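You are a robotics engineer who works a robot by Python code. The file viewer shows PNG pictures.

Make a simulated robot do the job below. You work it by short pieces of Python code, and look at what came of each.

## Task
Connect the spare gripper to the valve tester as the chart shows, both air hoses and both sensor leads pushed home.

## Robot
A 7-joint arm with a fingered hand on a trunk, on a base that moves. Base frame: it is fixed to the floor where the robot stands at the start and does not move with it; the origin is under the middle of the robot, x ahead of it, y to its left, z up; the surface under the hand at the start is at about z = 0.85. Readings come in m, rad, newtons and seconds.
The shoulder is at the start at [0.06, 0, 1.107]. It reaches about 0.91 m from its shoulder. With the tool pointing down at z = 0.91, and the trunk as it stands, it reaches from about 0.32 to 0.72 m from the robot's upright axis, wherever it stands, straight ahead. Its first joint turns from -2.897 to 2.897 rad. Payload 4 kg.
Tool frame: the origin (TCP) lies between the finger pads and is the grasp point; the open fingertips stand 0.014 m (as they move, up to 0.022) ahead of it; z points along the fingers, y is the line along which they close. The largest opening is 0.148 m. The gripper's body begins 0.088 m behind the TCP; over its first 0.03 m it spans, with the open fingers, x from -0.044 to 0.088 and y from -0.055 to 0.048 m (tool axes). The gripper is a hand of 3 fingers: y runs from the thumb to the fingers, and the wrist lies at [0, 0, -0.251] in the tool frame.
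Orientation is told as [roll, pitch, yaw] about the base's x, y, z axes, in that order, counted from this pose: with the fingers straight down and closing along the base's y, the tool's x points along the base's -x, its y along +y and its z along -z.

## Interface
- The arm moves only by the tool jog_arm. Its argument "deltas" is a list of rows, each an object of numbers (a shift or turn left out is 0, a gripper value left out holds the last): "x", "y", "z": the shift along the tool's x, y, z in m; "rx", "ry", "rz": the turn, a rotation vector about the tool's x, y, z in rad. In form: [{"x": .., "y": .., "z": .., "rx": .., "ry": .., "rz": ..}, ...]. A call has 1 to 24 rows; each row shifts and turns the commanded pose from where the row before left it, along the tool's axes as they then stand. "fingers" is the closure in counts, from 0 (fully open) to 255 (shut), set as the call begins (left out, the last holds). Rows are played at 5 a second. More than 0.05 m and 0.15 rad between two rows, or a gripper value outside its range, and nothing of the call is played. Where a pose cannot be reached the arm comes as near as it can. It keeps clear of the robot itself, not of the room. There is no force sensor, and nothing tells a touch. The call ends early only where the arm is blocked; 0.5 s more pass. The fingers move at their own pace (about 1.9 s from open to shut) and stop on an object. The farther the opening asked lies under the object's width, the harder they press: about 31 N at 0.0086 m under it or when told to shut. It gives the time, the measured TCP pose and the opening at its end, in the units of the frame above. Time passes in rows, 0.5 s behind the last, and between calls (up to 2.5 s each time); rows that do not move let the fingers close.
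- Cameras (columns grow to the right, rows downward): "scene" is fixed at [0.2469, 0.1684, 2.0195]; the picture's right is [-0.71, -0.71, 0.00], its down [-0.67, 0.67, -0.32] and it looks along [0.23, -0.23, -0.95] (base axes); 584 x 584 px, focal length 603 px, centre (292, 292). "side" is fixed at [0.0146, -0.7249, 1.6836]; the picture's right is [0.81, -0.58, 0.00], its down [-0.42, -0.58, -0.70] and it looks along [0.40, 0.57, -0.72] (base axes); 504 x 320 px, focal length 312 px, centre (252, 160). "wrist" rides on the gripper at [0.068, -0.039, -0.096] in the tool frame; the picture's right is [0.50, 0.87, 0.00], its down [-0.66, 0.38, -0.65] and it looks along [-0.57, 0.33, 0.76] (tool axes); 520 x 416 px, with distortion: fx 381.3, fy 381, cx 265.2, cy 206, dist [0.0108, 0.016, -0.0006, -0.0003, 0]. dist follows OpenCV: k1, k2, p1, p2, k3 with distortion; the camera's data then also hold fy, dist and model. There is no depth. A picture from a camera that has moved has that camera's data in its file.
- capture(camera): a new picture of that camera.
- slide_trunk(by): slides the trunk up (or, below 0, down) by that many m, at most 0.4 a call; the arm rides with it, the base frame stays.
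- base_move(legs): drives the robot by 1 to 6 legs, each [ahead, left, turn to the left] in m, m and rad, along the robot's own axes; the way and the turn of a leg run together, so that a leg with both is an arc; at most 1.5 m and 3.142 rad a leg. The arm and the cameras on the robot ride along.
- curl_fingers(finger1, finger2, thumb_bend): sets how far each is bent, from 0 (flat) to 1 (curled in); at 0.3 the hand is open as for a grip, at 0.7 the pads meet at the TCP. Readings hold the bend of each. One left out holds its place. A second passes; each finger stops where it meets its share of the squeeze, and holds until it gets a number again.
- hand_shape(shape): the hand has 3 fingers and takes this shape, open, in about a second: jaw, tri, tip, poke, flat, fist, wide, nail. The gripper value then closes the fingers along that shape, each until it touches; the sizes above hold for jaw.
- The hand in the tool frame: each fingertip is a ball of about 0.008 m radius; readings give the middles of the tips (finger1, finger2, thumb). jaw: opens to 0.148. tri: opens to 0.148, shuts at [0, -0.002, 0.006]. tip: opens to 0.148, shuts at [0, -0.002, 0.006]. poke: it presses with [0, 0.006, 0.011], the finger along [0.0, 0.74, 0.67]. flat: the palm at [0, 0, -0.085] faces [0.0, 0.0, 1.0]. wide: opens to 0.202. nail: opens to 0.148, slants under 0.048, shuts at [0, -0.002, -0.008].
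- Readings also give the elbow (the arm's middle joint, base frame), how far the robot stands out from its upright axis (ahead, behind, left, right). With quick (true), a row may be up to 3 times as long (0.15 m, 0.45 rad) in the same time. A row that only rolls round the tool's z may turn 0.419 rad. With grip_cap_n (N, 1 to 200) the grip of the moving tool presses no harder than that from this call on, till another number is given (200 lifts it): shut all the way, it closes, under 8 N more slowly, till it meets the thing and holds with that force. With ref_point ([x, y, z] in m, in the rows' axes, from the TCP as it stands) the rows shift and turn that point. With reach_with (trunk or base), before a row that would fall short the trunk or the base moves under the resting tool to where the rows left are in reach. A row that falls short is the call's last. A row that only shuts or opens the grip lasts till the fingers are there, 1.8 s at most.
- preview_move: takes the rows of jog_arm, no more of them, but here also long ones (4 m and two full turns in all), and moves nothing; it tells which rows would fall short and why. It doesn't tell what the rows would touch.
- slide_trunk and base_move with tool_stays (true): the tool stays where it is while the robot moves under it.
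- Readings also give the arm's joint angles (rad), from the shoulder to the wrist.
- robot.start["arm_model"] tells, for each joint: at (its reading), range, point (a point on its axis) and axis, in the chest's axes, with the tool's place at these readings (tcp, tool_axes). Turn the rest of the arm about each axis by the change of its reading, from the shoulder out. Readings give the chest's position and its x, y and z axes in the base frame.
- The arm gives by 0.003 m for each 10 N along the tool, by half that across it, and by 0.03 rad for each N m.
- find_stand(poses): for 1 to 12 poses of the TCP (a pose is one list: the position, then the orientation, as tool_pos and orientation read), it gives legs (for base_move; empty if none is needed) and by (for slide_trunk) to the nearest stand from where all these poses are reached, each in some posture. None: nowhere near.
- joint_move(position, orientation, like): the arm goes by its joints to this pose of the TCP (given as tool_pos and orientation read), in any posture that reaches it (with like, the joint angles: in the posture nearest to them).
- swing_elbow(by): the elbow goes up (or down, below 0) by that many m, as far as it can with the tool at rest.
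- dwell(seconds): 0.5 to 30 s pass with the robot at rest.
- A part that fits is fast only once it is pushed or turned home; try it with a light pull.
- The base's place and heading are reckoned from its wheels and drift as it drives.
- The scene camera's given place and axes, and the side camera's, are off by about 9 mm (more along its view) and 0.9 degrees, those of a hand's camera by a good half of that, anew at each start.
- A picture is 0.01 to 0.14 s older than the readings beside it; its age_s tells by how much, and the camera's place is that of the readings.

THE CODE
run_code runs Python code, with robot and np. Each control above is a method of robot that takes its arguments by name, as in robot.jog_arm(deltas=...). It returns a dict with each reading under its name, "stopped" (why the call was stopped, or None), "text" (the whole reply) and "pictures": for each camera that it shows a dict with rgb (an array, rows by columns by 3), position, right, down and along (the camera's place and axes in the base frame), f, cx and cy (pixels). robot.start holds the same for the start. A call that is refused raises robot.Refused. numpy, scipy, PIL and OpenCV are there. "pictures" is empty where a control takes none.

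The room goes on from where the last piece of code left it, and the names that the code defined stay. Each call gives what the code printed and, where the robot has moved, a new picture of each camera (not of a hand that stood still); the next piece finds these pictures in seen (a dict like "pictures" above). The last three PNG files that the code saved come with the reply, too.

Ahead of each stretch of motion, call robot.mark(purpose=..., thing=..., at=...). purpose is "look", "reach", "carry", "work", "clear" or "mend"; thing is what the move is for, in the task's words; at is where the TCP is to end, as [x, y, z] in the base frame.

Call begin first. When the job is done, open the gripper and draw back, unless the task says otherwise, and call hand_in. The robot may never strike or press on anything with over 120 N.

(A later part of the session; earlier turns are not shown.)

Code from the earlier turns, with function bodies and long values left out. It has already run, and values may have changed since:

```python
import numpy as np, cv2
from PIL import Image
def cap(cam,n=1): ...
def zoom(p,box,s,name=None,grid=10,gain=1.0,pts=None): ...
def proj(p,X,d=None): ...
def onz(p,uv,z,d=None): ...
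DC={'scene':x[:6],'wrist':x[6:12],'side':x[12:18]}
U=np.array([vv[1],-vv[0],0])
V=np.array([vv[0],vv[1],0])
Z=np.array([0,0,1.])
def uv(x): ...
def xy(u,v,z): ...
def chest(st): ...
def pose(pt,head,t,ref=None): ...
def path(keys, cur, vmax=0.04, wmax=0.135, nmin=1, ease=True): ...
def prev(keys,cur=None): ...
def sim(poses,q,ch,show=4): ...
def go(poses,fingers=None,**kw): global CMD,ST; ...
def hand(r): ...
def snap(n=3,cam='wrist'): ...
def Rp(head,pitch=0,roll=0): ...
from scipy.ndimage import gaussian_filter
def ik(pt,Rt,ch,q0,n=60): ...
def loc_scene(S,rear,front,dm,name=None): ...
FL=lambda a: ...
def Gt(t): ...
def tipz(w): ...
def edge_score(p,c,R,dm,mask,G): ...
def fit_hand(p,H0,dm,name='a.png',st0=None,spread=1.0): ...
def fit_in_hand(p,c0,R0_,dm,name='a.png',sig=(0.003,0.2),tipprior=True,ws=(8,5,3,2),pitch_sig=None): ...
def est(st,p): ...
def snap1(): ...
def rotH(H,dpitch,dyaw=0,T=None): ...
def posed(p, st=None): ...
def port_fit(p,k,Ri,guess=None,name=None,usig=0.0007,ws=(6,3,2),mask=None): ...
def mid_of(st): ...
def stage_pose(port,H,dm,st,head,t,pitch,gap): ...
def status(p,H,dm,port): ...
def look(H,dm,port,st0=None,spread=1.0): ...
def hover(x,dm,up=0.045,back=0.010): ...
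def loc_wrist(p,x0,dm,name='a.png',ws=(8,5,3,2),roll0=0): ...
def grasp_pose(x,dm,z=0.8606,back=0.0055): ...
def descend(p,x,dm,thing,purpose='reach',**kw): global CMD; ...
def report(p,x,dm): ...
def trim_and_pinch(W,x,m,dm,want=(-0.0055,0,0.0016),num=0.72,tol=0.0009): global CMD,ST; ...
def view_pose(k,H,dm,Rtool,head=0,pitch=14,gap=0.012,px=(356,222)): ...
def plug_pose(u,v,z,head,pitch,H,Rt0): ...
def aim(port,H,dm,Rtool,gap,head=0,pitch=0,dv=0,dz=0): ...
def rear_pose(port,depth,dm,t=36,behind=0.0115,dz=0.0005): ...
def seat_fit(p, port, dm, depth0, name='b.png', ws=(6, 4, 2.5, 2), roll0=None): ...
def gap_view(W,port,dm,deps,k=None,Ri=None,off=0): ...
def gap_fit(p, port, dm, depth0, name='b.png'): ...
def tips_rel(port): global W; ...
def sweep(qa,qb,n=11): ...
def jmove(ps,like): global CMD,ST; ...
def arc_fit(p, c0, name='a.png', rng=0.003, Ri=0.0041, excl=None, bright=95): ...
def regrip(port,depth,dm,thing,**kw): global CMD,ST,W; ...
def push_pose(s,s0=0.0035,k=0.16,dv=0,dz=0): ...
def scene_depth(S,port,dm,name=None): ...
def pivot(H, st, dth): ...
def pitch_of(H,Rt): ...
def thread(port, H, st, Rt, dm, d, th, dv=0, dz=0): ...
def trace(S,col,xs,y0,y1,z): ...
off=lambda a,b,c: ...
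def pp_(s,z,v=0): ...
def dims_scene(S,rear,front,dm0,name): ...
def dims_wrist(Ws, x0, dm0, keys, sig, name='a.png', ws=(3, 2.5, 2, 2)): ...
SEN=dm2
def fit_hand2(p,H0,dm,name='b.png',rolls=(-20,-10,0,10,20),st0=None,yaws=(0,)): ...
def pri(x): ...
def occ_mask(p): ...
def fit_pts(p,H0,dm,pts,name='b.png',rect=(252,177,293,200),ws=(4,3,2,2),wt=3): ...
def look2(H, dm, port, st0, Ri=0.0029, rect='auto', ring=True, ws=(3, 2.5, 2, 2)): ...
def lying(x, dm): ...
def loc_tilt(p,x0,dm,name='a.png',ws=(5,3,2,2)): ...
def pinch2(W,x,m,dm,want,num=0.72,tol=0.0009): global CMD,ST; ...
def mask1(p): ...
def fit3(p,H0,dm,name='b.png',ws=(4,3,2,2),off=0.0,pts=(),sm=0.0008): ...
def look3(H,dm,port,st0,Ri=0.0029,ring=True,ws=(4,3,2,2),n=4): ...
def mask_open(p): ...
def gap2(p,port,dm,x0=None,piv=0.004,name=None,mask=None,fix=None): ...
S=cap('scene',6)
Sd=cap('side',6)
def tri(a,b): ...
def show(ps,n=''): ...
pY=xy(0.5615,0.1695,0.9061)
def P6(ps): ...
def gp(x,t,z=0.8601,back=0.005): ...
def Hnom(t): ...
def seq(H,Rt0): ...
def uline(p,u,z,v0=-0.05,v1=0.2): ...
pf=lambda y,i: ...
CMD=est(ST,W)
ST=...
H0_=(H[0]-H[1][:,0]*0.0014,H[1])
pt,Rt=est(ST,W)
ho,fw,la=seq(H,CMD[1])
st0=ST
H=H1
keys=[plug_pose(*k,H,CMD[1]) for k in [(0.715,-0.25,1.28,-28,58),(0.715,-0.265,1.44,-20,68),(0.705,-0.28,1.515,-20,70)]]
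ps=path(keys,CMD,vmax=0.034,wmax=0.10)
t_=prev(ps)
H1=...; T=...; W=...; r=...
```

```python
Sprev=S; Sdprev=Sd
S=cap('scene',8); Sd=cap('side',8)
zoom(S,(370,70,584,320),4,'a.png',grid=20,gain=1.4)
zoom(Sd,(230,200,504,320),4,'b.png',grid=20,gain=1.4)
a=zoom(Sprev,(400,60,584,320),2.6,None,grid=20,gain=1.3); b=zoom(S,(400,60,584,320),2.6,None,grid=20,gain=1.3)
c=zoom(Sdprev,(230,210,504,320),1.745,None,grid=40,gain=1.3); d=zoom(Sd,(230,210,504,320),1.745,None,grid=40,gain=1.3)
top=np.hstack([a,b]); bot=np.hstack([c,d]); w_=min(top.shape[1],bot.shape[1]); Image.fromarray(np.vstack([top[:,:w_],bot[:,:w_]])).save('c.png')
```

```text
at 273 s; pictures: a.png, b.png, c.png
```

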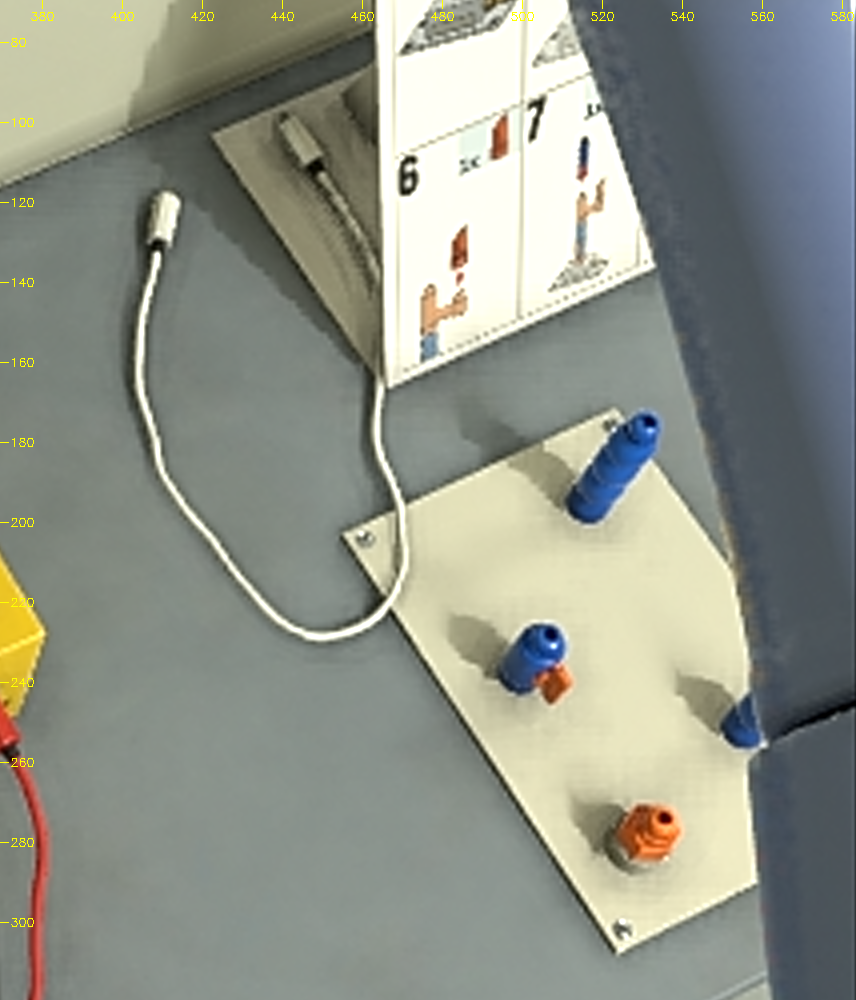

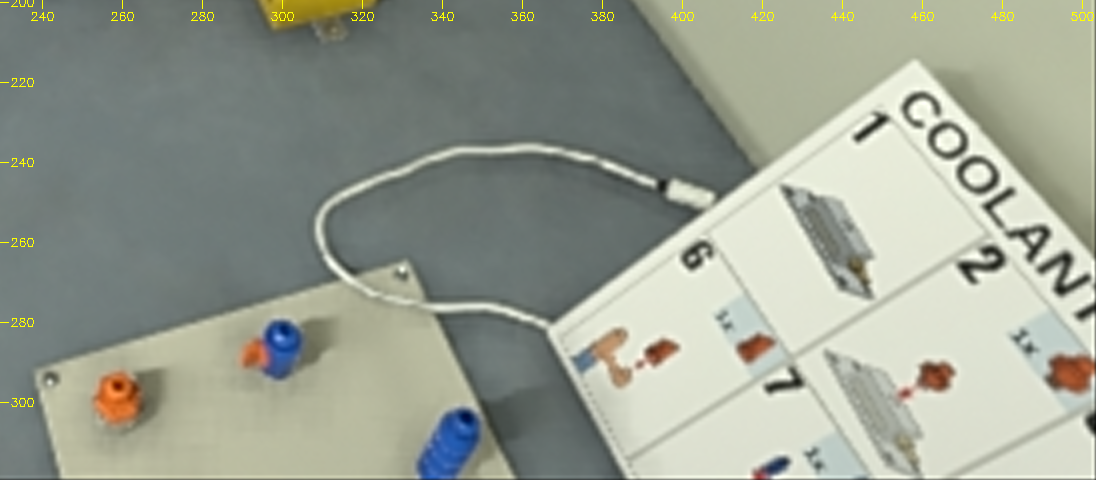

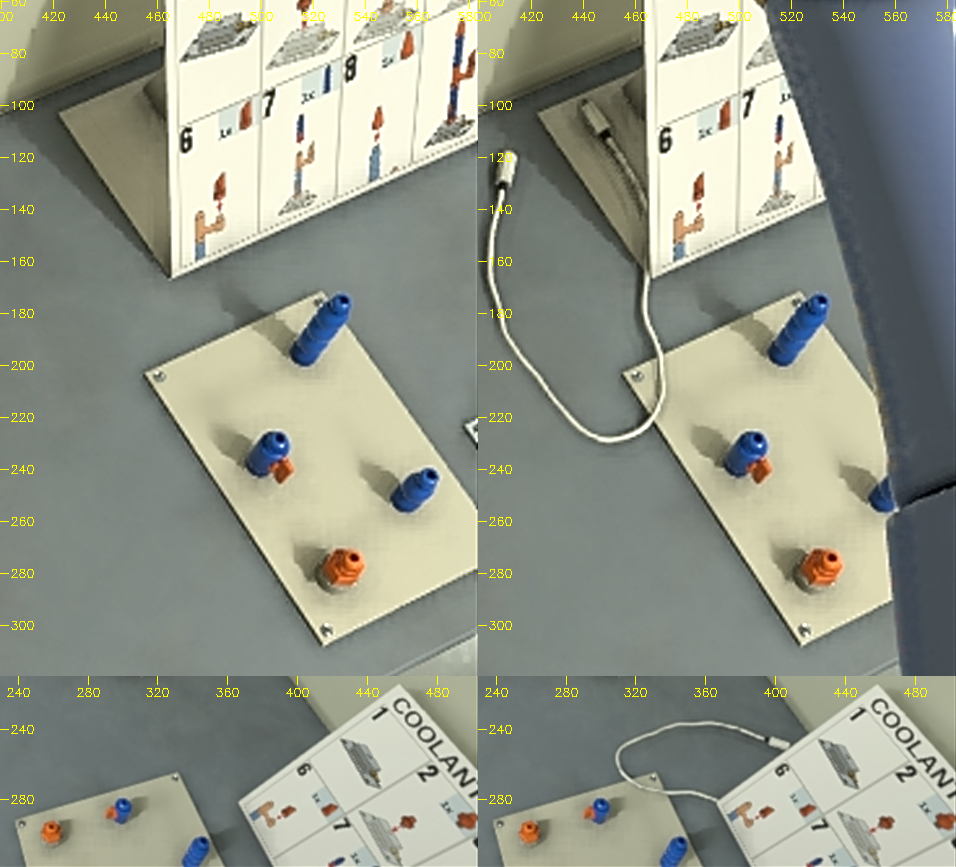

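```python
x1=loc_scene(S,(409,131),(411.5,118),SEN,'a.png')
print('P2',uv(onz(S,(448,110),0.861,DC['scene'])),uv(onz(S,(441,100),0.861,DC['scene'])))
print('card BL',tri((466,166),(366.5,281)),'card TL',tri((464,32),(458,214.5)))
print('base BL back',uv(onz(S,(422.5,103),0.854,DC['scene'])),'wall',uv(onz(S,(400,103),0.851,DC['scene'])),uv(onz(S,(372,115),0.851,DC['scene'])))
print('plate corners',tri((455,203.5),(331,265.5)),tri((524,307),(238.5,292)))
print('blue piece',tri((506,228),(300,281)),'tall',tri((531,175),(345,303)),'orange',tri((535.5,274),(259.5,295)))
# the lead in both views
cs=[(408.5,134),(405,150),(404,164),(407,177),(410,188),(420,202),(432,217),(441,226),(450,228.5),(460,226),(468,218),(470.5,207),(469,195),(464,181),(463.5,170)]
print(np.round([uv(onz(S,q,0.8535,DC['scene']))[:2] for q in cs],3).tolist())
for z_,nm in ((0.8535,'b.png'),):
    zoom(Sd,(295,220,425,295),8,nm,grid=10,gain=1.3,pts=proj(Sd,np.array([onz(S,q,z_,DC['scene']) for q in cs]),DC['side']))
zoom(S,(390,85,470,175),10,'c.png',grid=10,gain=1.3)
```

```text
picked [ 0.7937 -0.3848] -39.4 fit [  0.7914  -0.3832 -40.1386] sd [0.0003 0.0003 1.0213] 0.6113230626762903 95
P2 [ 0.7879 -0.4819  0.861 ] [ 0.8189 -0.4818  0.861 ]
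card BL (array([ 0.644, -0.441,  0.859]), 0.0004) card TL (array([ 0.79 , -0.443,  1.117]), 0.0039)
base BL back [ 0.8346 -0.4427  0.854 ] wall [ 0.8595 -0.397   0.851 ] [ 0.8592 -0.3217  0.851 ]
plate corners (array([ 0.575, -0.373,  0.852]), 0.0015) (array([ 0.308, -0.373,  0.856]), 0.0005)
blue piece (array([ 0.461, -0.409,  0.907]), 0.0029) tall (array([ 0.529, -0.499,  0.947]), 0.003) orange (array([ 0.352, -0.411,  0.899]), 0.0007)
[[0.776, -0.371], [0.742, -0.342], [0.712, -0.322], [0.68, -0.311], [0.653, -0.303], [0.613, -0.305], [0.57, -0.31], [0.542, -0.316], [0.529, -0.331], [0.524, -0.353], [0.533, -0.379], [0.553, -0.398], [0.58, -0.411], [0.615, -0.42], [0.639, -0.434]]
at 273 s; pictures: a.png, b.png, c.png
```

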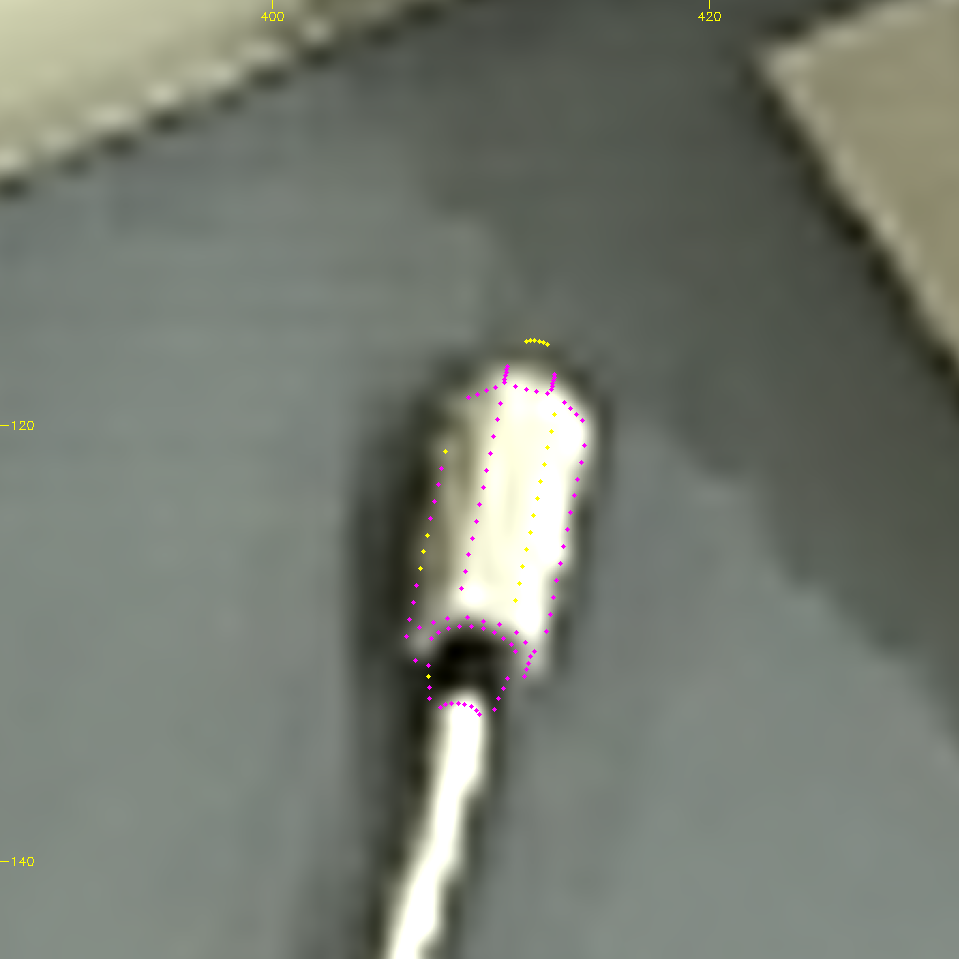

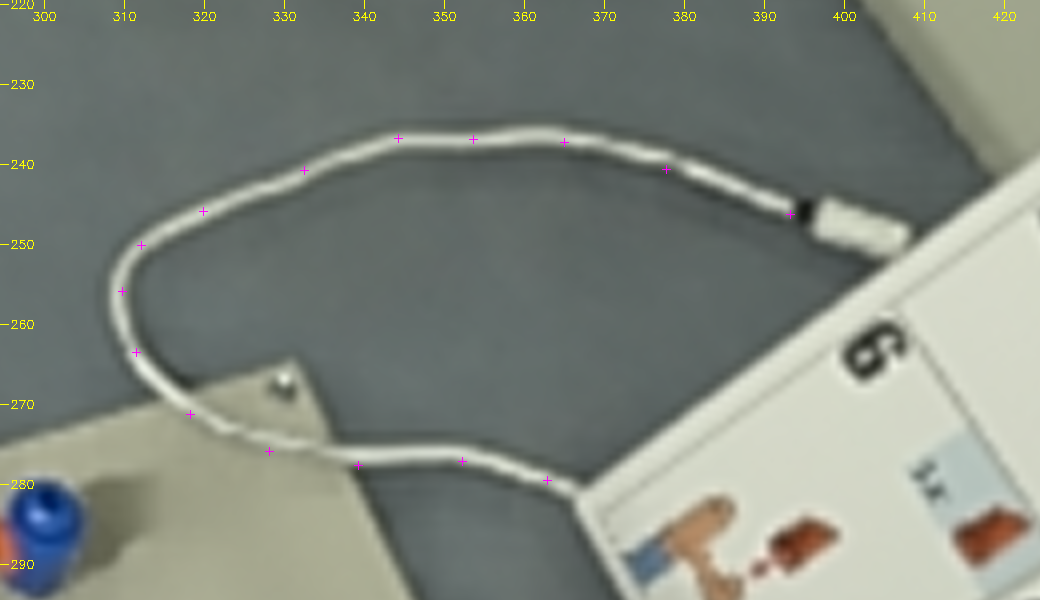

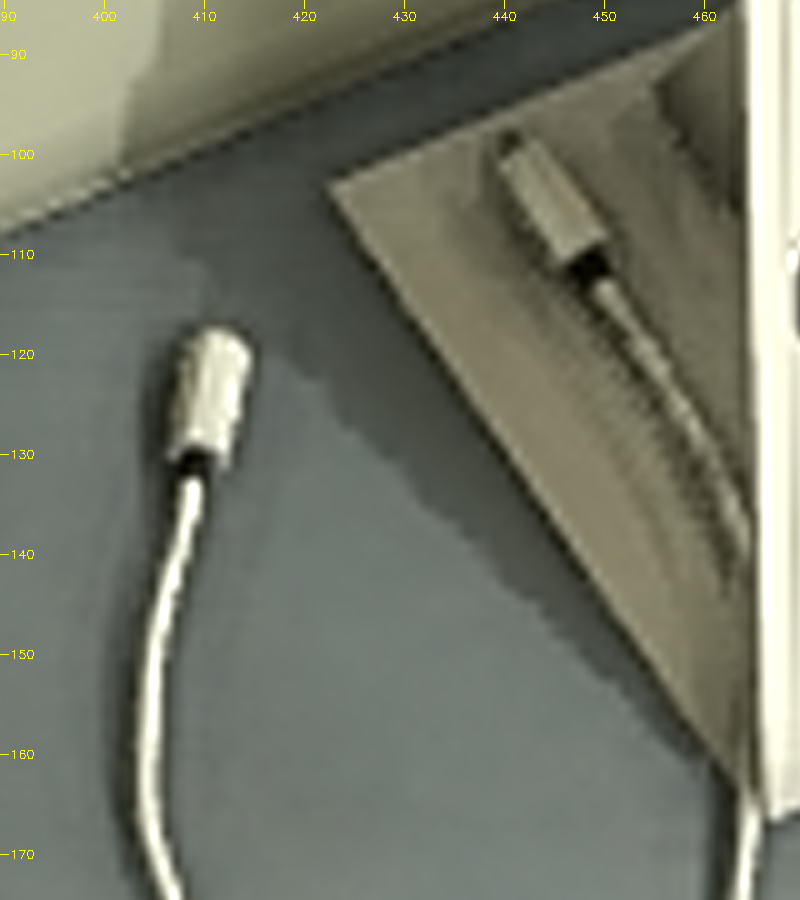

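```python
import linecache,re
ks_=[k for k in linecache.cache if not k.startswith('/')]
print(len(ks_),ks_[:3],ks_[-3:])
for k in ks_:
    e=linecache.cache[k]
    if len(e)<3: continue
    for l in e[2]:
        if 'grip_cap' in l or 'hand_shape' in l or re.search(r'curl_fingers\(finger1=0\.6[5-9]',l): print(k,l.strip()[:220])
```

```text
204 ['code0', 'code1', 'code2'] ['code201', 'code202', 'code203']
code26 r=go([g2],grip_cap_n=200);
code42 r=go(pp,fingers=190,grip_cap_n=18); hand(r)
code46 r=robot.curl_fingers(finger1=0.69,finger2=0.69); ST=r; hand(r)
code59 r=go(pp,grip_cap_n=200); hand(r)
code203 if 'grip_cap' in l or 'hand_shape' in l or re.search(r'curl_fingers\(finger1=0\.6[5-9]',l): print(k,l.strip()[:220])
at 273 s; pictures: none, as the robot has not moved
```

```python
TG=27; DRF=np.array([0.0027,-0.0015])
x1o=np.array([x1[0]+DRF[0],x1[1]+DRF[1],x1[2]])
g1=gp(x1o,TG,0.8619); show(g1,'grasp')
hv=(g1[0]+0.04*Z-Rp(x1o[2])[:,0]*0.008,g1[1])
way=[pose(xy(0.71,-0.295,1.30),-32,58),pose(xy(0.745,-0.335,1.06),-37,36),hv]
for k in way: show(k)
ps=path(way,CMD,vmax=0.045,wmax=0.12); print(len(ps)); t_=prev(ps+[g1]); print(t_)
qq=sim(ps+[g1],np.array(ST['joint angles']),chest(ST),show=4)
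if t_.startswith('every'):
    robot.mark(purpose='mend',thing='white sensor lead, dropped: reach its free plug',at=FL(g1[0]))
    ST=robot.curl_fingers(finger1=0.612,finger2=0.612); hand(ST)
    r=go(ps,grip_cap_n=12); hand(r)
    W=snap(4); x=loc_tilt(W,list(x1o)+[0,0],SEN,ws=(10,7,5,3,2,2))
```

```text
grasp tcp [ 0.782 -0.374  0.863] cam [ 0.766 -0.272  0.931] wrist [ 0.695 -0.301  1.087] flange [ 0.735 -0.334  0.984]
 tcp [ 0.701 -0.29   1.295] cam [ 0.651 -0.178  1.313] wrist [ 0.521 -0.177  1.428] flange [ 0.604 -0.229  1.367]
 tcp [ 0.736 -0.328  1.059] cam [ 0.707 -0.221  1.114] wrist [ 0.618 -0.239  1.262] flange [ 0.672 -0.28   1.169]
 tcp [ 0.776 -0.369  0.903] cam [ 0.76  -0.267  0.971] wrist [ 0.689 -0.296  1.127] flange [ 0.728 -0.329  1.024]
15
every row is in reach
fingertips at the last pose, as now bent (base frame): [[0.625, -0.607, 0.86], [0.614, -0.612, 0.861], [0.621, -0.612, 0.911]]
0 [ 0.47  0.12 -0.15  1.35 -0.22  0.34  0.27] d 0.561 elbow [ 0.16 -0.1   1.47] err 0.0000
4 [ 0.31  0.26 -0.29  1.52 -0.51  0.43  0.69] d 0.529 elbow [ 0.21 -0.09  1.46] err 0.0000
8 [ 0.48  0.57 -0.18  1.43 -0.32  0.47  0.59] d 0.546 elbow [ 0.29 -0.12  1.41] err 0.0000
12 [ 0.62  1.04 -0.07  1.01 -0.21  0.61  0.52] d 0.613 elbow [ 0.38 -0.17  1.28] err 0.0001
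15 [ 0.66  1.35 -0.04  0.63 -0.19  0.73  0.48] d 0.650 elbow [ 0.4  -0.19  1.18] err 0.0000
width 0.0368 bend [0.61, 0.61, 1.0] tips [[0.0207, 0.0124, 0.007], [-0.0213, 0.0113, 0.0067], [0.0006, 0.0288, -0.0381]]
t 278.0 stopped None tcp [ 0.7721 -0.3678  0.905 ] err mm [-3.5  1.3  2.1] rot [-0.0065  0.0032  0.0003] q [0.654, 1.204, -0.033, 0.799, -0.218, 0.709, 0.503]
width 0.0368 bend [0.61, 0.61, 1.0] tips [[0.0207, 0.0124, 0.007], [-0.0213, 0.0113, 0.0067], [0.0006, 0.0288, -0.0381]]
plug [  0.7931  -0.3862 -41.0813  -0.609    0.7297] sd [0.0001 0.0001 0.2237 0.6127 0.3279] rms 0.65 124 z 0.8583
at 278 s; pictures: scene, wrist, side, a.png
```

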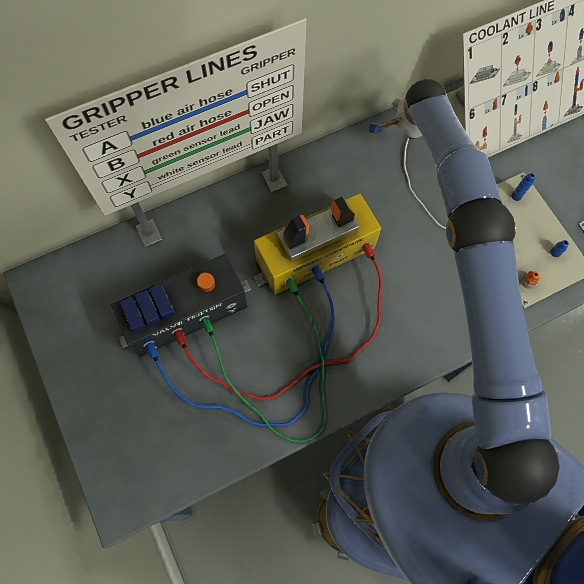

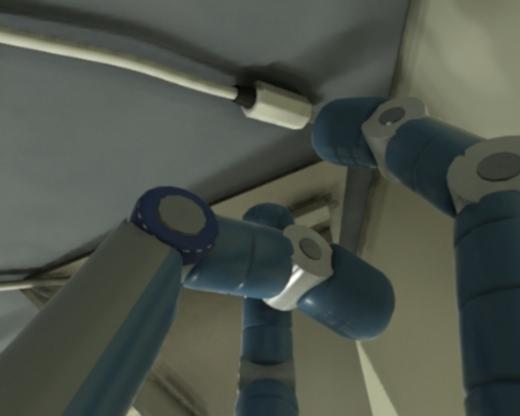

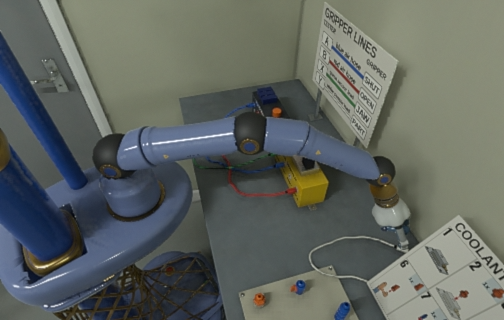

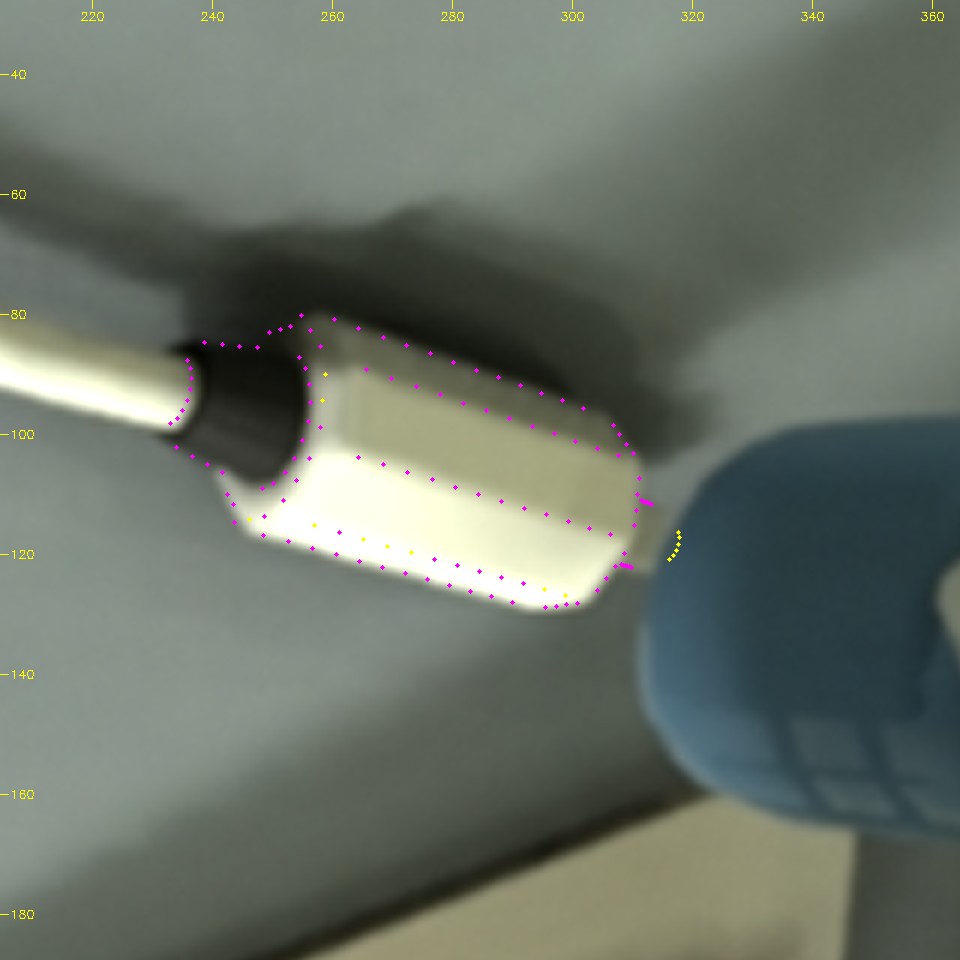

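```python
TG=28
CMD=est(ST,W); g1=gp(x,TG,0.8620,back=0.0045)
robot.mark(purpose='reach',thing='white sensor lead, plug for Y',at=FL(g1[0]))
r=go(path([(g1[0]+0.015*Z,g1[1]),g1],CMD,vmax=0.012,wmax=0.06)); hand(r)
W=snap(4); x=loc_tilt(W,x,SEN,ws=(6,4,2,2)); m=report(W,x,SEN)
```

```text
t 279.3 stopped None tcp [ 0.7829 -0.3762  0.8623] err mm [ 1.6 -0.3 -0.5] rot [ 0.004   0.0001 -0.0023] q [0.661, 1.342, -0.04, 0.658, -0.209, 0.698, 0.518]
width 0.0366 bend [0.61, 0.61, 1.0] tips [[0.0207, 0.0124, 0.007], [-0.0213, 0.0113, 0.0067], [0.0006, 0.0288, -0.0381]]
plug [  0.7921  -0.3859 -41.5047   0.3167  -0.4149] sd [0.0001 0.0001 0.1932 0.5122 0.2223] rms 0.75 112 z 0.8582
finger1, finger2 in plug frame mm [[0.5, 21.2, 3.9], [-0.4, -20.8, 3.4]] pinch [-2.4  0.5  3.3] z 0.8614
at 279 s; pictures: scene, wrist, side, a.png
```

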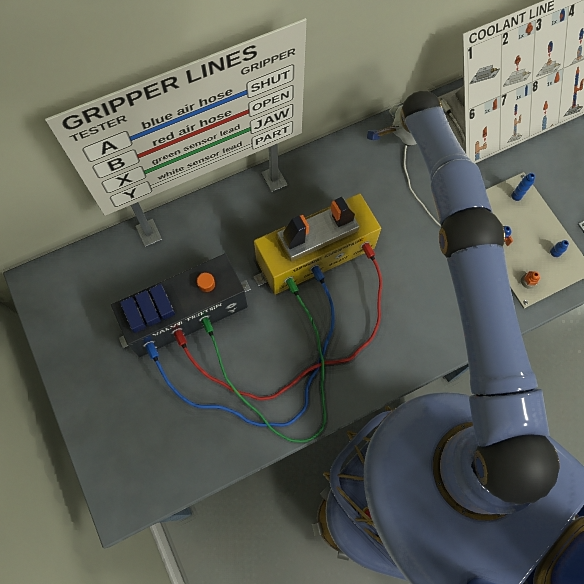

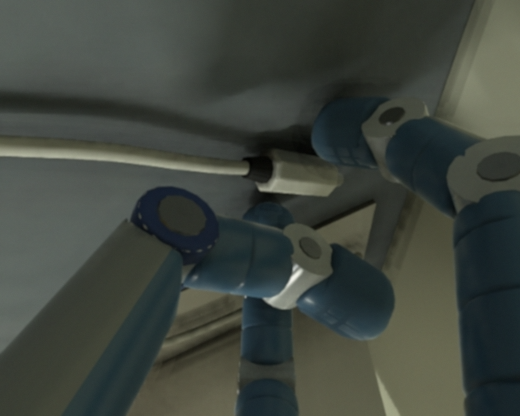

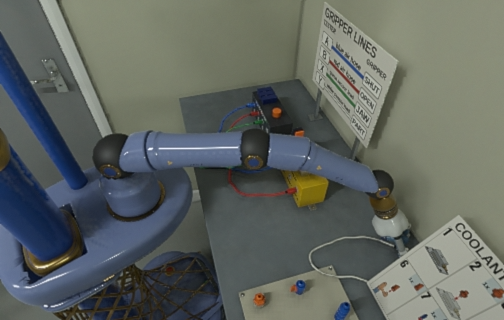

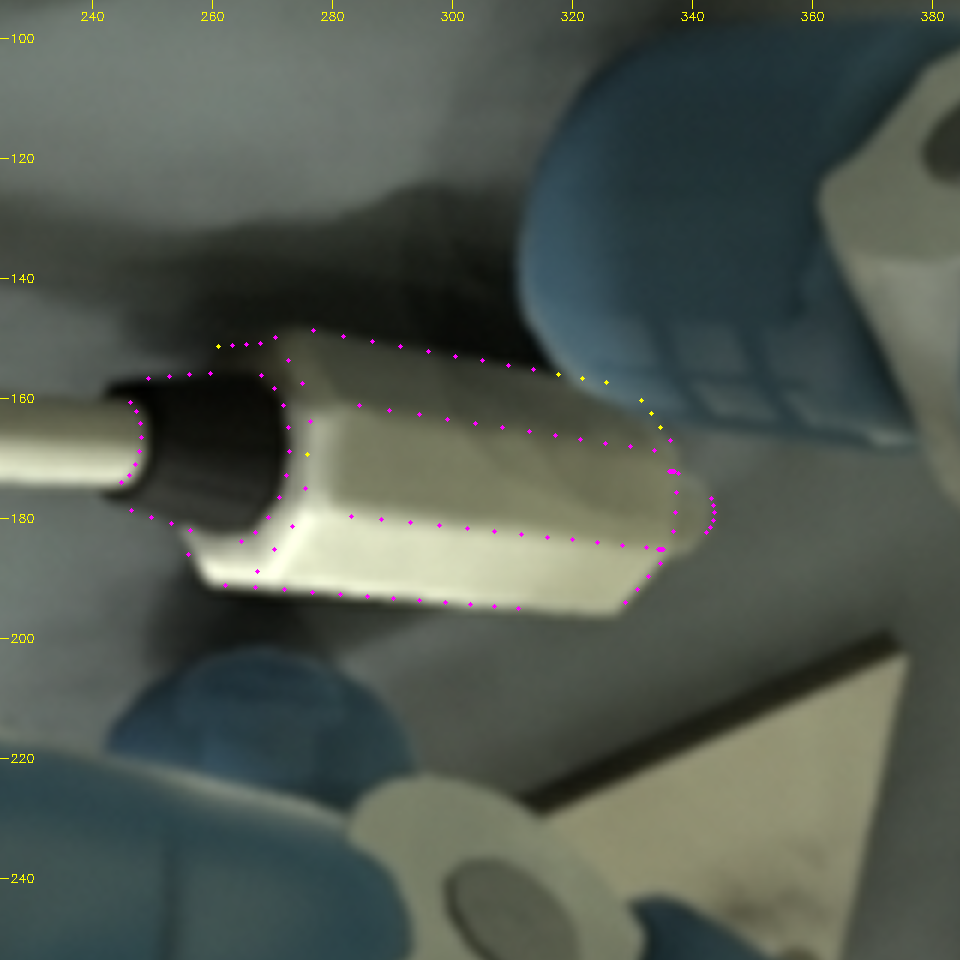

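```python
ST=robot.curl_fingers(finger1=0.72,finger2=0.72); hand(ST)
W=snap(4); Wv1=W; pt,Rt=est(ST,W); c,R,_=lying(x,SEN)
H=fit3(W,(Rt.T@(c-pt)+[0,-0.001,0],Rt.T@R),SEN,ws=(7,5,3,2,2),sm=0.002); T=np.array(ST['fingertips']); print('tip distance',np.linalg.norm(T[0]-T[1])); status(W,H,SEN,pY); print(uv(pt),uv(CMD[0]),'tips z',(pt+T[:2]@Rt.T)[:,2])
```

```text
width 0.0366 bend [0.66, 0.66, 1.0] tips [[0.0131, 0.0061, 0.0077], [-0.0123, 0.0069, 0.0073], [0.0, 0.029, -0.0382]]
rms 0.72 94 sd [0.52 0.33 0.39] [0.9 0.4 0.5] tips in plug frame [[-2.3, 13.2, 0.9], [-2.9, -12.2, 2.4]]
tip distance 0.025415743152620976
tip - port mm (u,v,z) [ 249.5 -568.9  -47.8] plug head -38.6 pitch -0.2 hand head -41.4 tilt 28.0
[ 0.7825 -0.376   0.8636] [ 0.7813 -0.3759  0.8628] tips z [0.8598 0.8604]
at 281 s; pictures: scene, wrist, side, b.png
```

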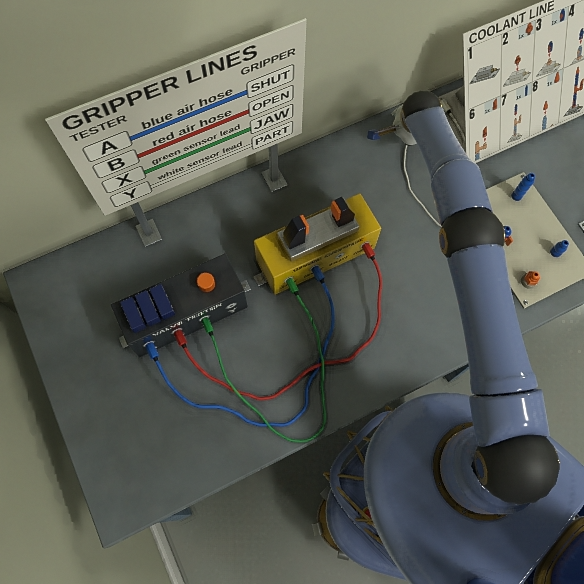

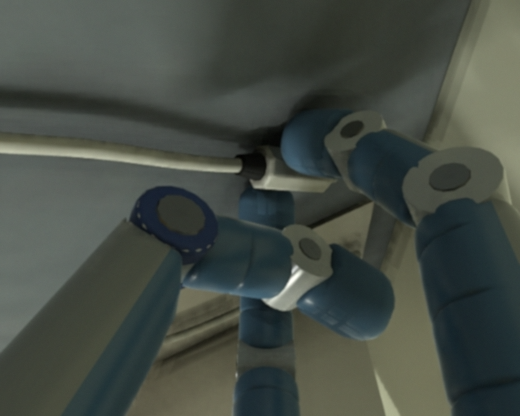

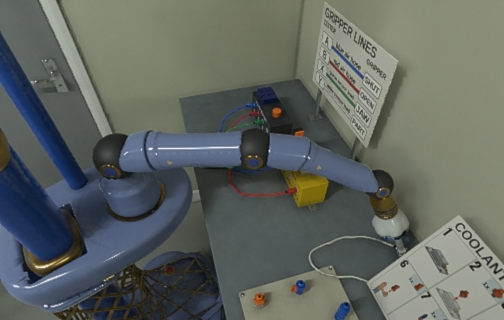

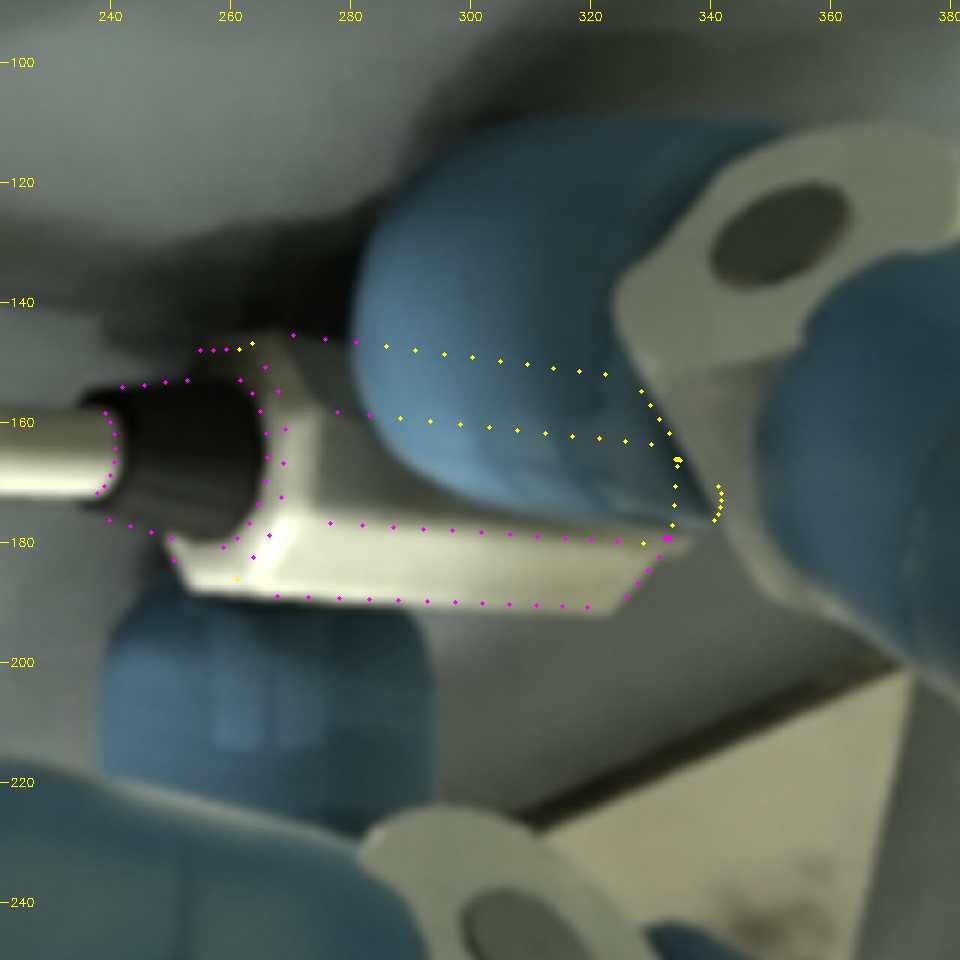

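```python
DR=0.0027*U-0.002*V; pY=xy(0.5615,0.1695,0.9061)+DR
Rt0=CMD[1]
kk=[(0.788,-0.381,0.872,-39,2),(0.765,-0.355,0.915,-36,10),(0.70,-0.29,0.985,-28,18),(0.61,-0.23,1.06,-10,20),(0.525,-0.15,1.10,10,18),(0.495,-0.03,1.10,20,16),(0.48,0.09,1.04,20,13),(0.485,0.158,0.955,10,8)]
keys=[plug_pose(*k,H,Rt0) for k in kk]+[aim(pY,H,SEN,Rt0,0.014,0,3)]
for k in keys: show(k)
ps=path(keys,CMD,vmax=0.04,wmax=0.12); print(len(ps)); print(prev(keys))
qq=sim(ps,np.array(ST['joint angles']),chest(ST),show=2)
```

```text
tcp [ 0.779 -0.373  0.877] cam [ 0.763 -0.268  0.94 ] wrist [ 0.684 -0.289  1.094] flange [ 0.728 -0.328  0.994]
 tcp [ 0.755 -0.347  0.918] cam [ 0.727 -0.238  0.97 ] wrist [ 0.633 -0.252  1.115] flange [ 0.689 -0.295  1.025]
 tcp [ 0.689 -0.284  0.986] cam [ 0.64  -0.177  1.026] wrist [ 0.532 -0.194  1.16 ] flange [ 0.604 -0.235  1.081]
 tcp [ 0.597 -0.227  1.061] cam [ 0.517 -0.14   1.097] wrist [ 0.414 -0.189  1.228] flange [ 0.498 -0.207  1.152]
 tcp [ 0.512 -0.152  1.101] cam [ 0.408 -0.097  1.141] wrist [ 0.333 -0.178  1.275] flange [ 0.415 -0.166  1.196]
 tcp [ 0.483 -0.034  1.102] cam [0.372 0.002 1.144] wrist [ 0.317 -0.089  1.282] flange [ 0.393 -0.064  1.199]
 tcp [0.468 0.086 1.042] cam [0.359 0.123 1.09 ] wrist [0.311 0.035 1.231] flange [0.383 0.058 1.145]
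 tcp [0.473 0.156 0.959] cam [0.377 0.212 1.013] wrist [0.326 0.136 1.161] flange [0.393 0.145 1.068]
 tcp [0.513 0.168 0.909] cam [0.433 0.24  0.972] wrist [0.383 0.173 1.124] flange [0.443 0.171 1.026]
22
every row is in reach
fingertips at the last pose, as now bent (base frame): [[0.555, 0.001, 0.906], [0.547, -0.024, 0.907], [0.546, -0.01, 0.956]]
0 [ 0.62  1.23 -0.09  0.86 -0.24  0.57  0.59] d 0.630 elbow [ 0.4  -0.18  1.22] err 0.0000
2 [ 0.43  0.9  -0.28  1.47 -0.32  0.14  0.73] d 0.539 elbow [ 0.37 -0.12  1.33] err 0.0000
4 [ 0.2   0.69 -0.49  1.85 -0.35 -0.12  0.75] d 0.456 elbow [ 0.32 -0.07  1.38] err 0.0001
6 [ 0.28  0.4  -0.39  2.12 -0.55 -0.21  0.66] d 0.386 elbow [ 0.25 -0.09  1.44] err 0.0000
8 [ 0.56  0.12 -0.13  2.32 -1.09 -0.24  0.92] d 0.330 elbow [ 0.16 -0.1   1.47] err 0.0000
10 [ 0.63 -0.07 -0.05  2.45 -1.66 -0.36  1.31] d 0.294 elbow [ 0.1  -0.09  1.48] err 0.0000
12 [ 0.53 -0.16  0.07  2.52 -1.73 -0.29  1.46] d 0.272 elbow [ 0.07 -0.08  1.48] err 0.0000
14 [ 0.39 -0.16  0.24  2.55 -1.63 -0.13  1.56] d 0.264 elbow [ 0.07 -0.07  1.48] err 0.0000
16 [ 1.62 -0.16  1.72  2.53 -0.36 -0.13  0.56] d 0.269 elbow [ 0.1  -0.01  1.48] err 0.0000
18 [ 1.93 -0.48  2.23  2.39 -0.16 -0.11  0.79] d 0.311 elbow [0.12 0.09 1.43] err 0.0000
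20 [ 2.18 -0.67  2.47  2.16 -0.09  0.01  0.91] d 0.375 elbow [0.17 0.13 1.39] err 0.0001
21 [ 2.24 -0.71  2.51  2.1  -0.07  0.06  0.93] d 0.393 elbow [0.19 0.14 1.38] err 0.0000
at 281 s; pictures: scene, wrist, side
```

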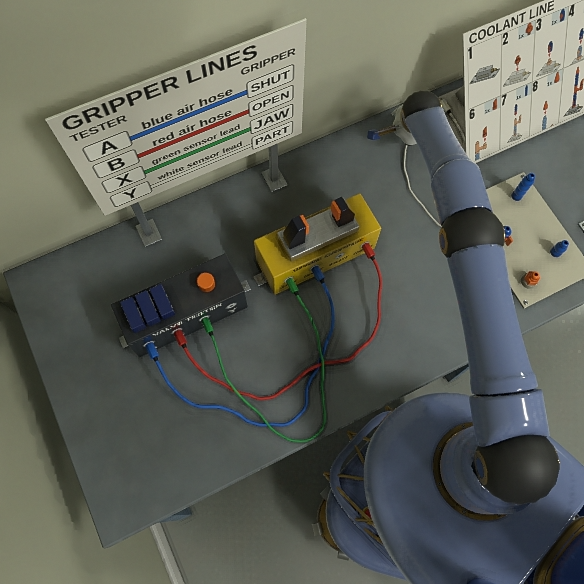

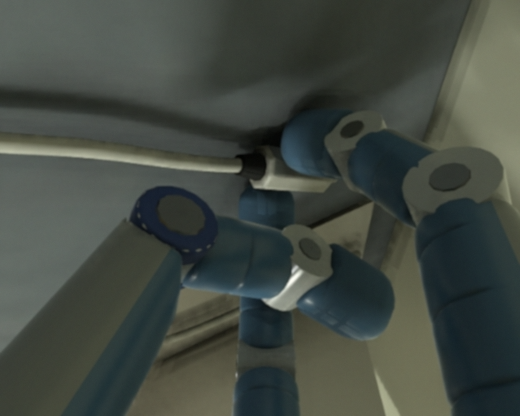

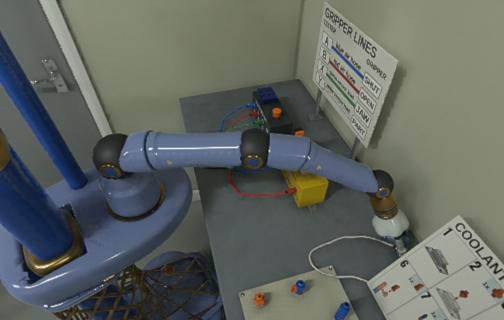

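```python
kk=[(0.789,-0.382,0.872,-39,1),(0.77,-0.36,0.93,-36,5),(0.725,-0.315,1.04,-30,12),(0.655,-0.26,1.16,-20,20),(0.585,-0.215,1.22,-10,24)]
keys=[plug_pose(*k,H,Rt0) for k in kk]
ps=path(keys,CMD,vmax=0.04,wmax=0.12); print(len(ps)); t_=prev(ps); print(t_)
qq=sim(ps,np.array(ST['joint angles']),chest(ST),show=2)
st0=ST
def check(H,st0,port,ws=(5,3,2,2)):
    W=snap(3); H1=fit3(W,(H[0]+(mid_of(ST)-mid_of(st0)),H[1]),SEN,ws=ws); status(W,H1,SEN,port); T=np.array(ST['fingertips']); print('tip distance %.1f'%(np.linalg.norm(T[0]-T[1])*1e3)); return W,H1
if t_.startswith('every'):
    robot.mark(purpose='carry',thing='white sensor lead, plug for Y',at=FL(pY-0.04*U))
    r=go(ps); hand(r)
    W,H1=check(H,st0,pY); Wv2=W
```

```text
12
every row is in reach
fingertips at the last pose, as now bent (base frame): [[0.488, -0.381, 1.219], [0.475, -0.404, 1.22], [0.462, -0.382, 1.264]]
0 [ 0.64  1.25 -0.07  0.79 -0.22  0.63  0.55] d 0.637 elbow [ 0.4  -0.18  1.22] err 0.0001
2 [ 0.57  0.93 -0.12  1.25 -0.27  0.41  0.59] d 0.579 elbow [ 0.37 -0.16  1.32] err 0.0001
4 [ 0.5   0.67 -0.16  1.53 -0.32  0.29  0.59] d 0.526 elbow [ 0.32 -0.13  1.39] err 0.0000
6 [ 0.48  0.42 -0.15  1.76 -0.36  0.22  0.54] d 0.478 elbow [ 0.25 -0.11  1.44] err 0.0000
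8 [ 0.57  0.17 -0.04  1.94 -0.32  0.19  0.4 ] d 0.432 elbow [ 0.18 -0.1   1.47] err 0.0000
10 [ 0.84 -0.06  0.21  2.1   0.33  0.21 -0.33] d 0.391 elbow [ 0.1  -0.08  1.48] err 0.0000
11 [ 0.8  -0.11  0.16  2.13  0.45  0.23 -0.47] d 0.383 elbow [ 0.09 -0.08  1.48] err 0.0000
t 283.6 stopped None tcp [ 0.5738 -0.2146  1.2178] err mm [ 1.5 -2.3 -2.2] rot [ 0.0017 -0.0063 -0.0046] q [0.737, -0.105, 0.094, 2.138, 0.449, 0.216, -0.471]
width 0.0366 bend [0.67, 0.66, 1.0] tips [[0.0118, 0.0061, 0.0066], [-0.0139, 0.0053, 0.0065], [0.0, 0.029, -0.0382]]
rms 1.07 82 sd [0.36 0.22 0.24] [0.9 0.5 0.5] tips in plug frame [[-0.7, 12.9, 2.4], [-0.4, -12.8, 1.1]]
tip - port mm (u,v,z) [  40.8 -391.5  321.2] plug head -15.9 pitch 23.4 hand head -14.4 tilt 52.4
tip distance 25.7
at 284 s; pictures: scene, wrist, side, b.png
```

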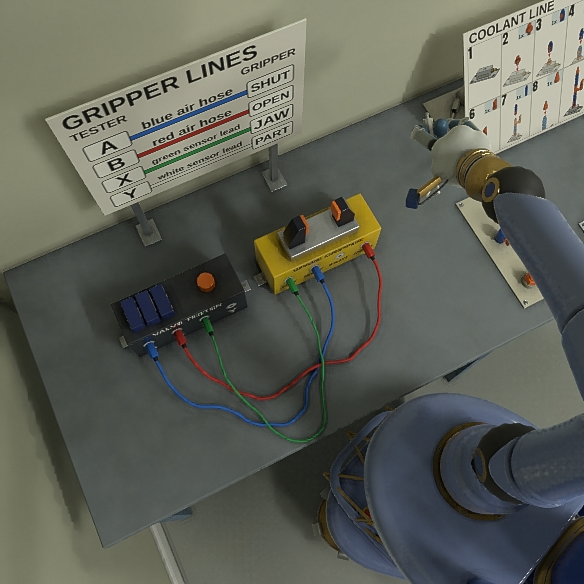

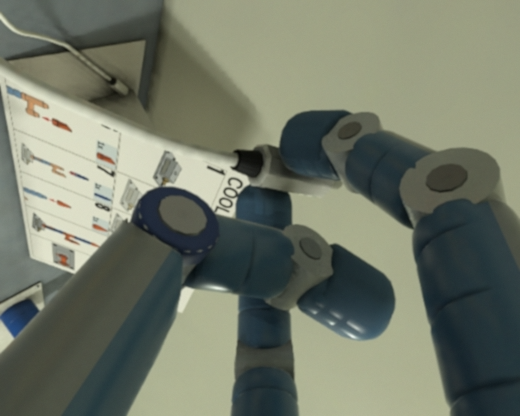

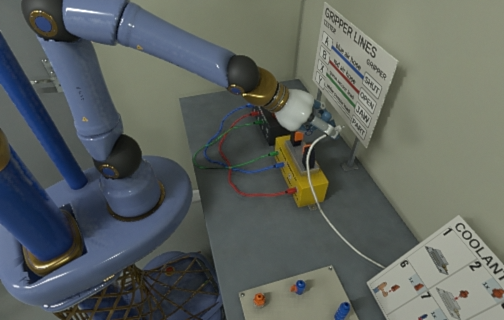

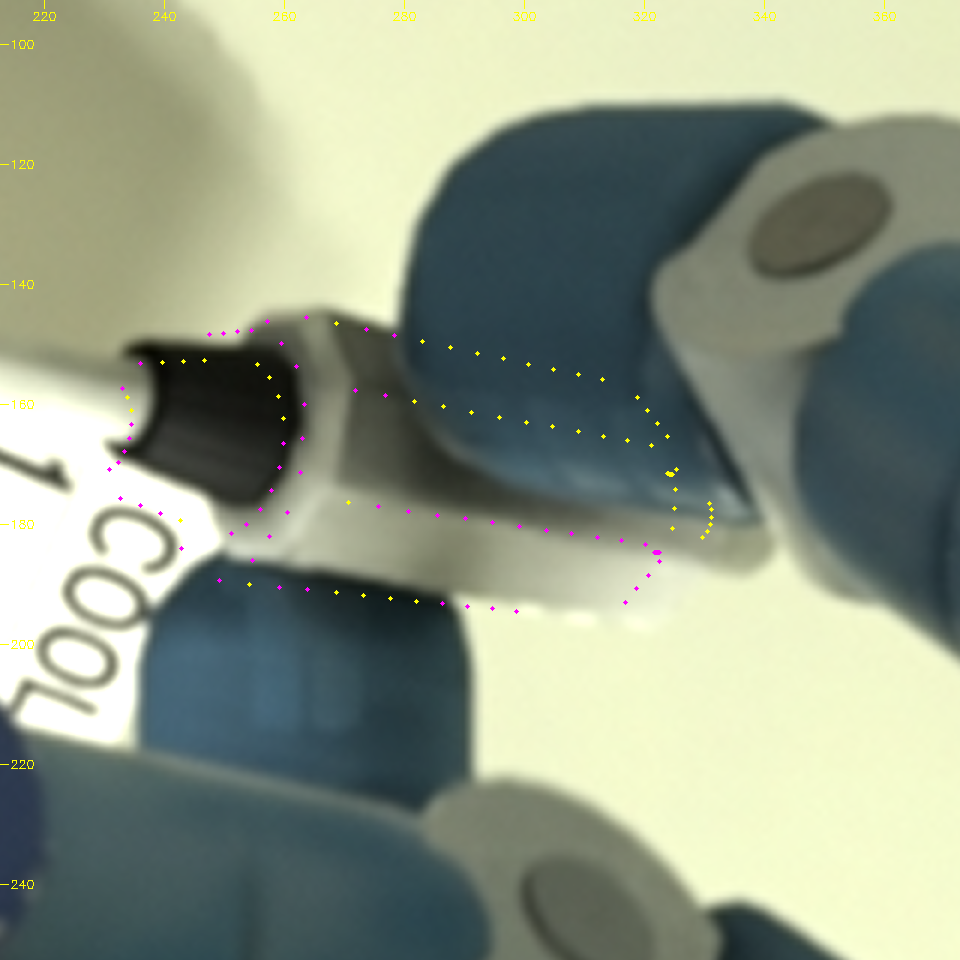

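```python
def fit4(W,H,st0,dths=(0,4,8,12,16),name='b.png',dys=(0,)):
    import io,contextlib
    mk=mask1(W); g=gaussian_filter(W['rgbf'],(0.7,0.7,0)); G=(np.gradient(g,axis=1),np.gradient(g,axis=0)); best=None
    Hs=(H[0]+(mid_of(W['st'])-mid_of(st0)),H[1])
    for dth in dths:
        for dx in (-0.001,0,0.001):
            Hh=pivot(Hs,W['st'],dth); Hh=(Hh[0]+Hh[1][:,0]*dx,Hh[1])
            with contextlib.redirect_stdout(io.StringIO()): Hf=fit3(W,Hh,SEN,name=None,ws=(4,3,2))
            s=edge_score(W,Hf[0],Hf[1],SEN,mk,G)
            if best is None or s>best[0]: best=(s,Hf)
    return fit3(W,best[1],SEN,name=name,ws=(2,2))
H1=fit4(W,H,st0); status(W,H1,SEN,pY)
```

```text
rms 0.68 97 sd [0.28 0.21 0.25] [0.6 0.8 0.7] tips in plug frame [[-3.3, 13.2, 2.7], [-5.1, -12.4, 3.6]]
tip - port mm (u,v,z) [  43.1 -390.   326.2] plug head -10.7 pitch 33.7 hand head -14.4 tilt 52.4
at 284 s; pictures: b.png
```

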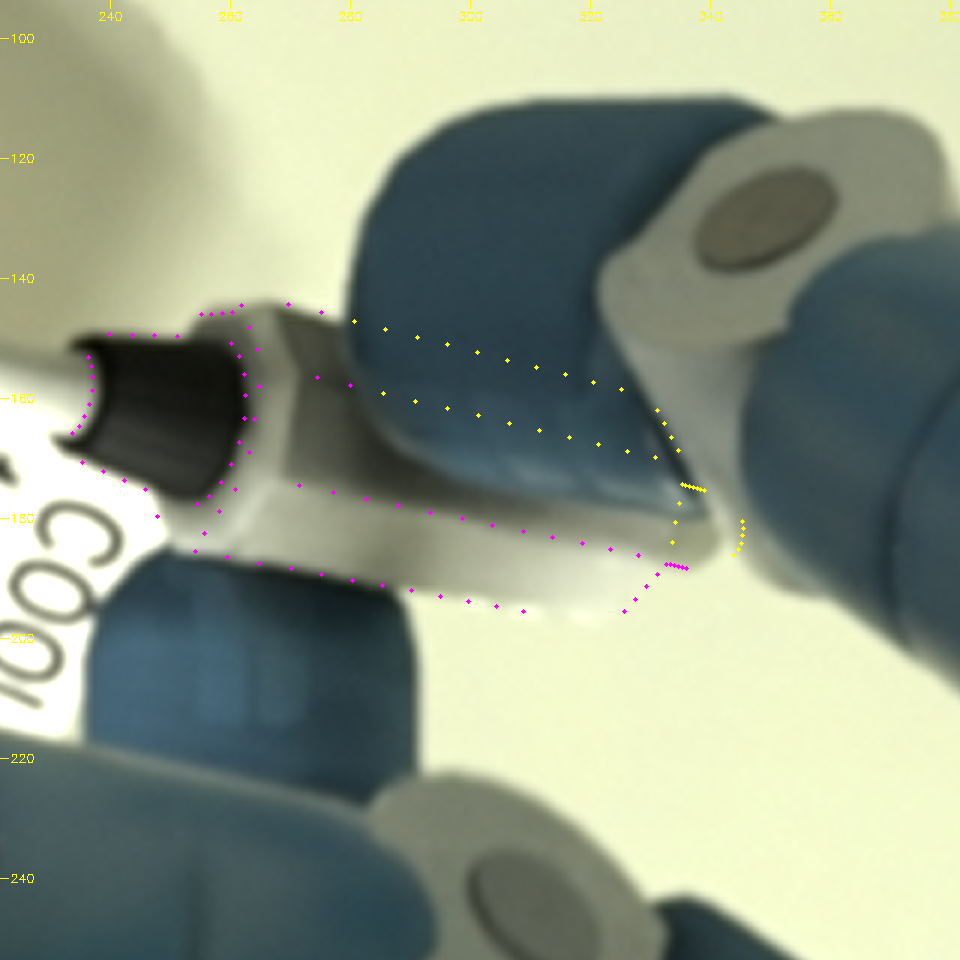

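```python
S=cap('scene',3)
b=zoom(S,(350,360,480,450),8,'a.png',grid=10,gain=1.7,pts=np.vstack([uline(S,0.245,0.955,-0.15,0.1),uline(S,0.26,0.845,-0.2,0.05)]))
```

```text
at 285 s; pictures: a.png
```

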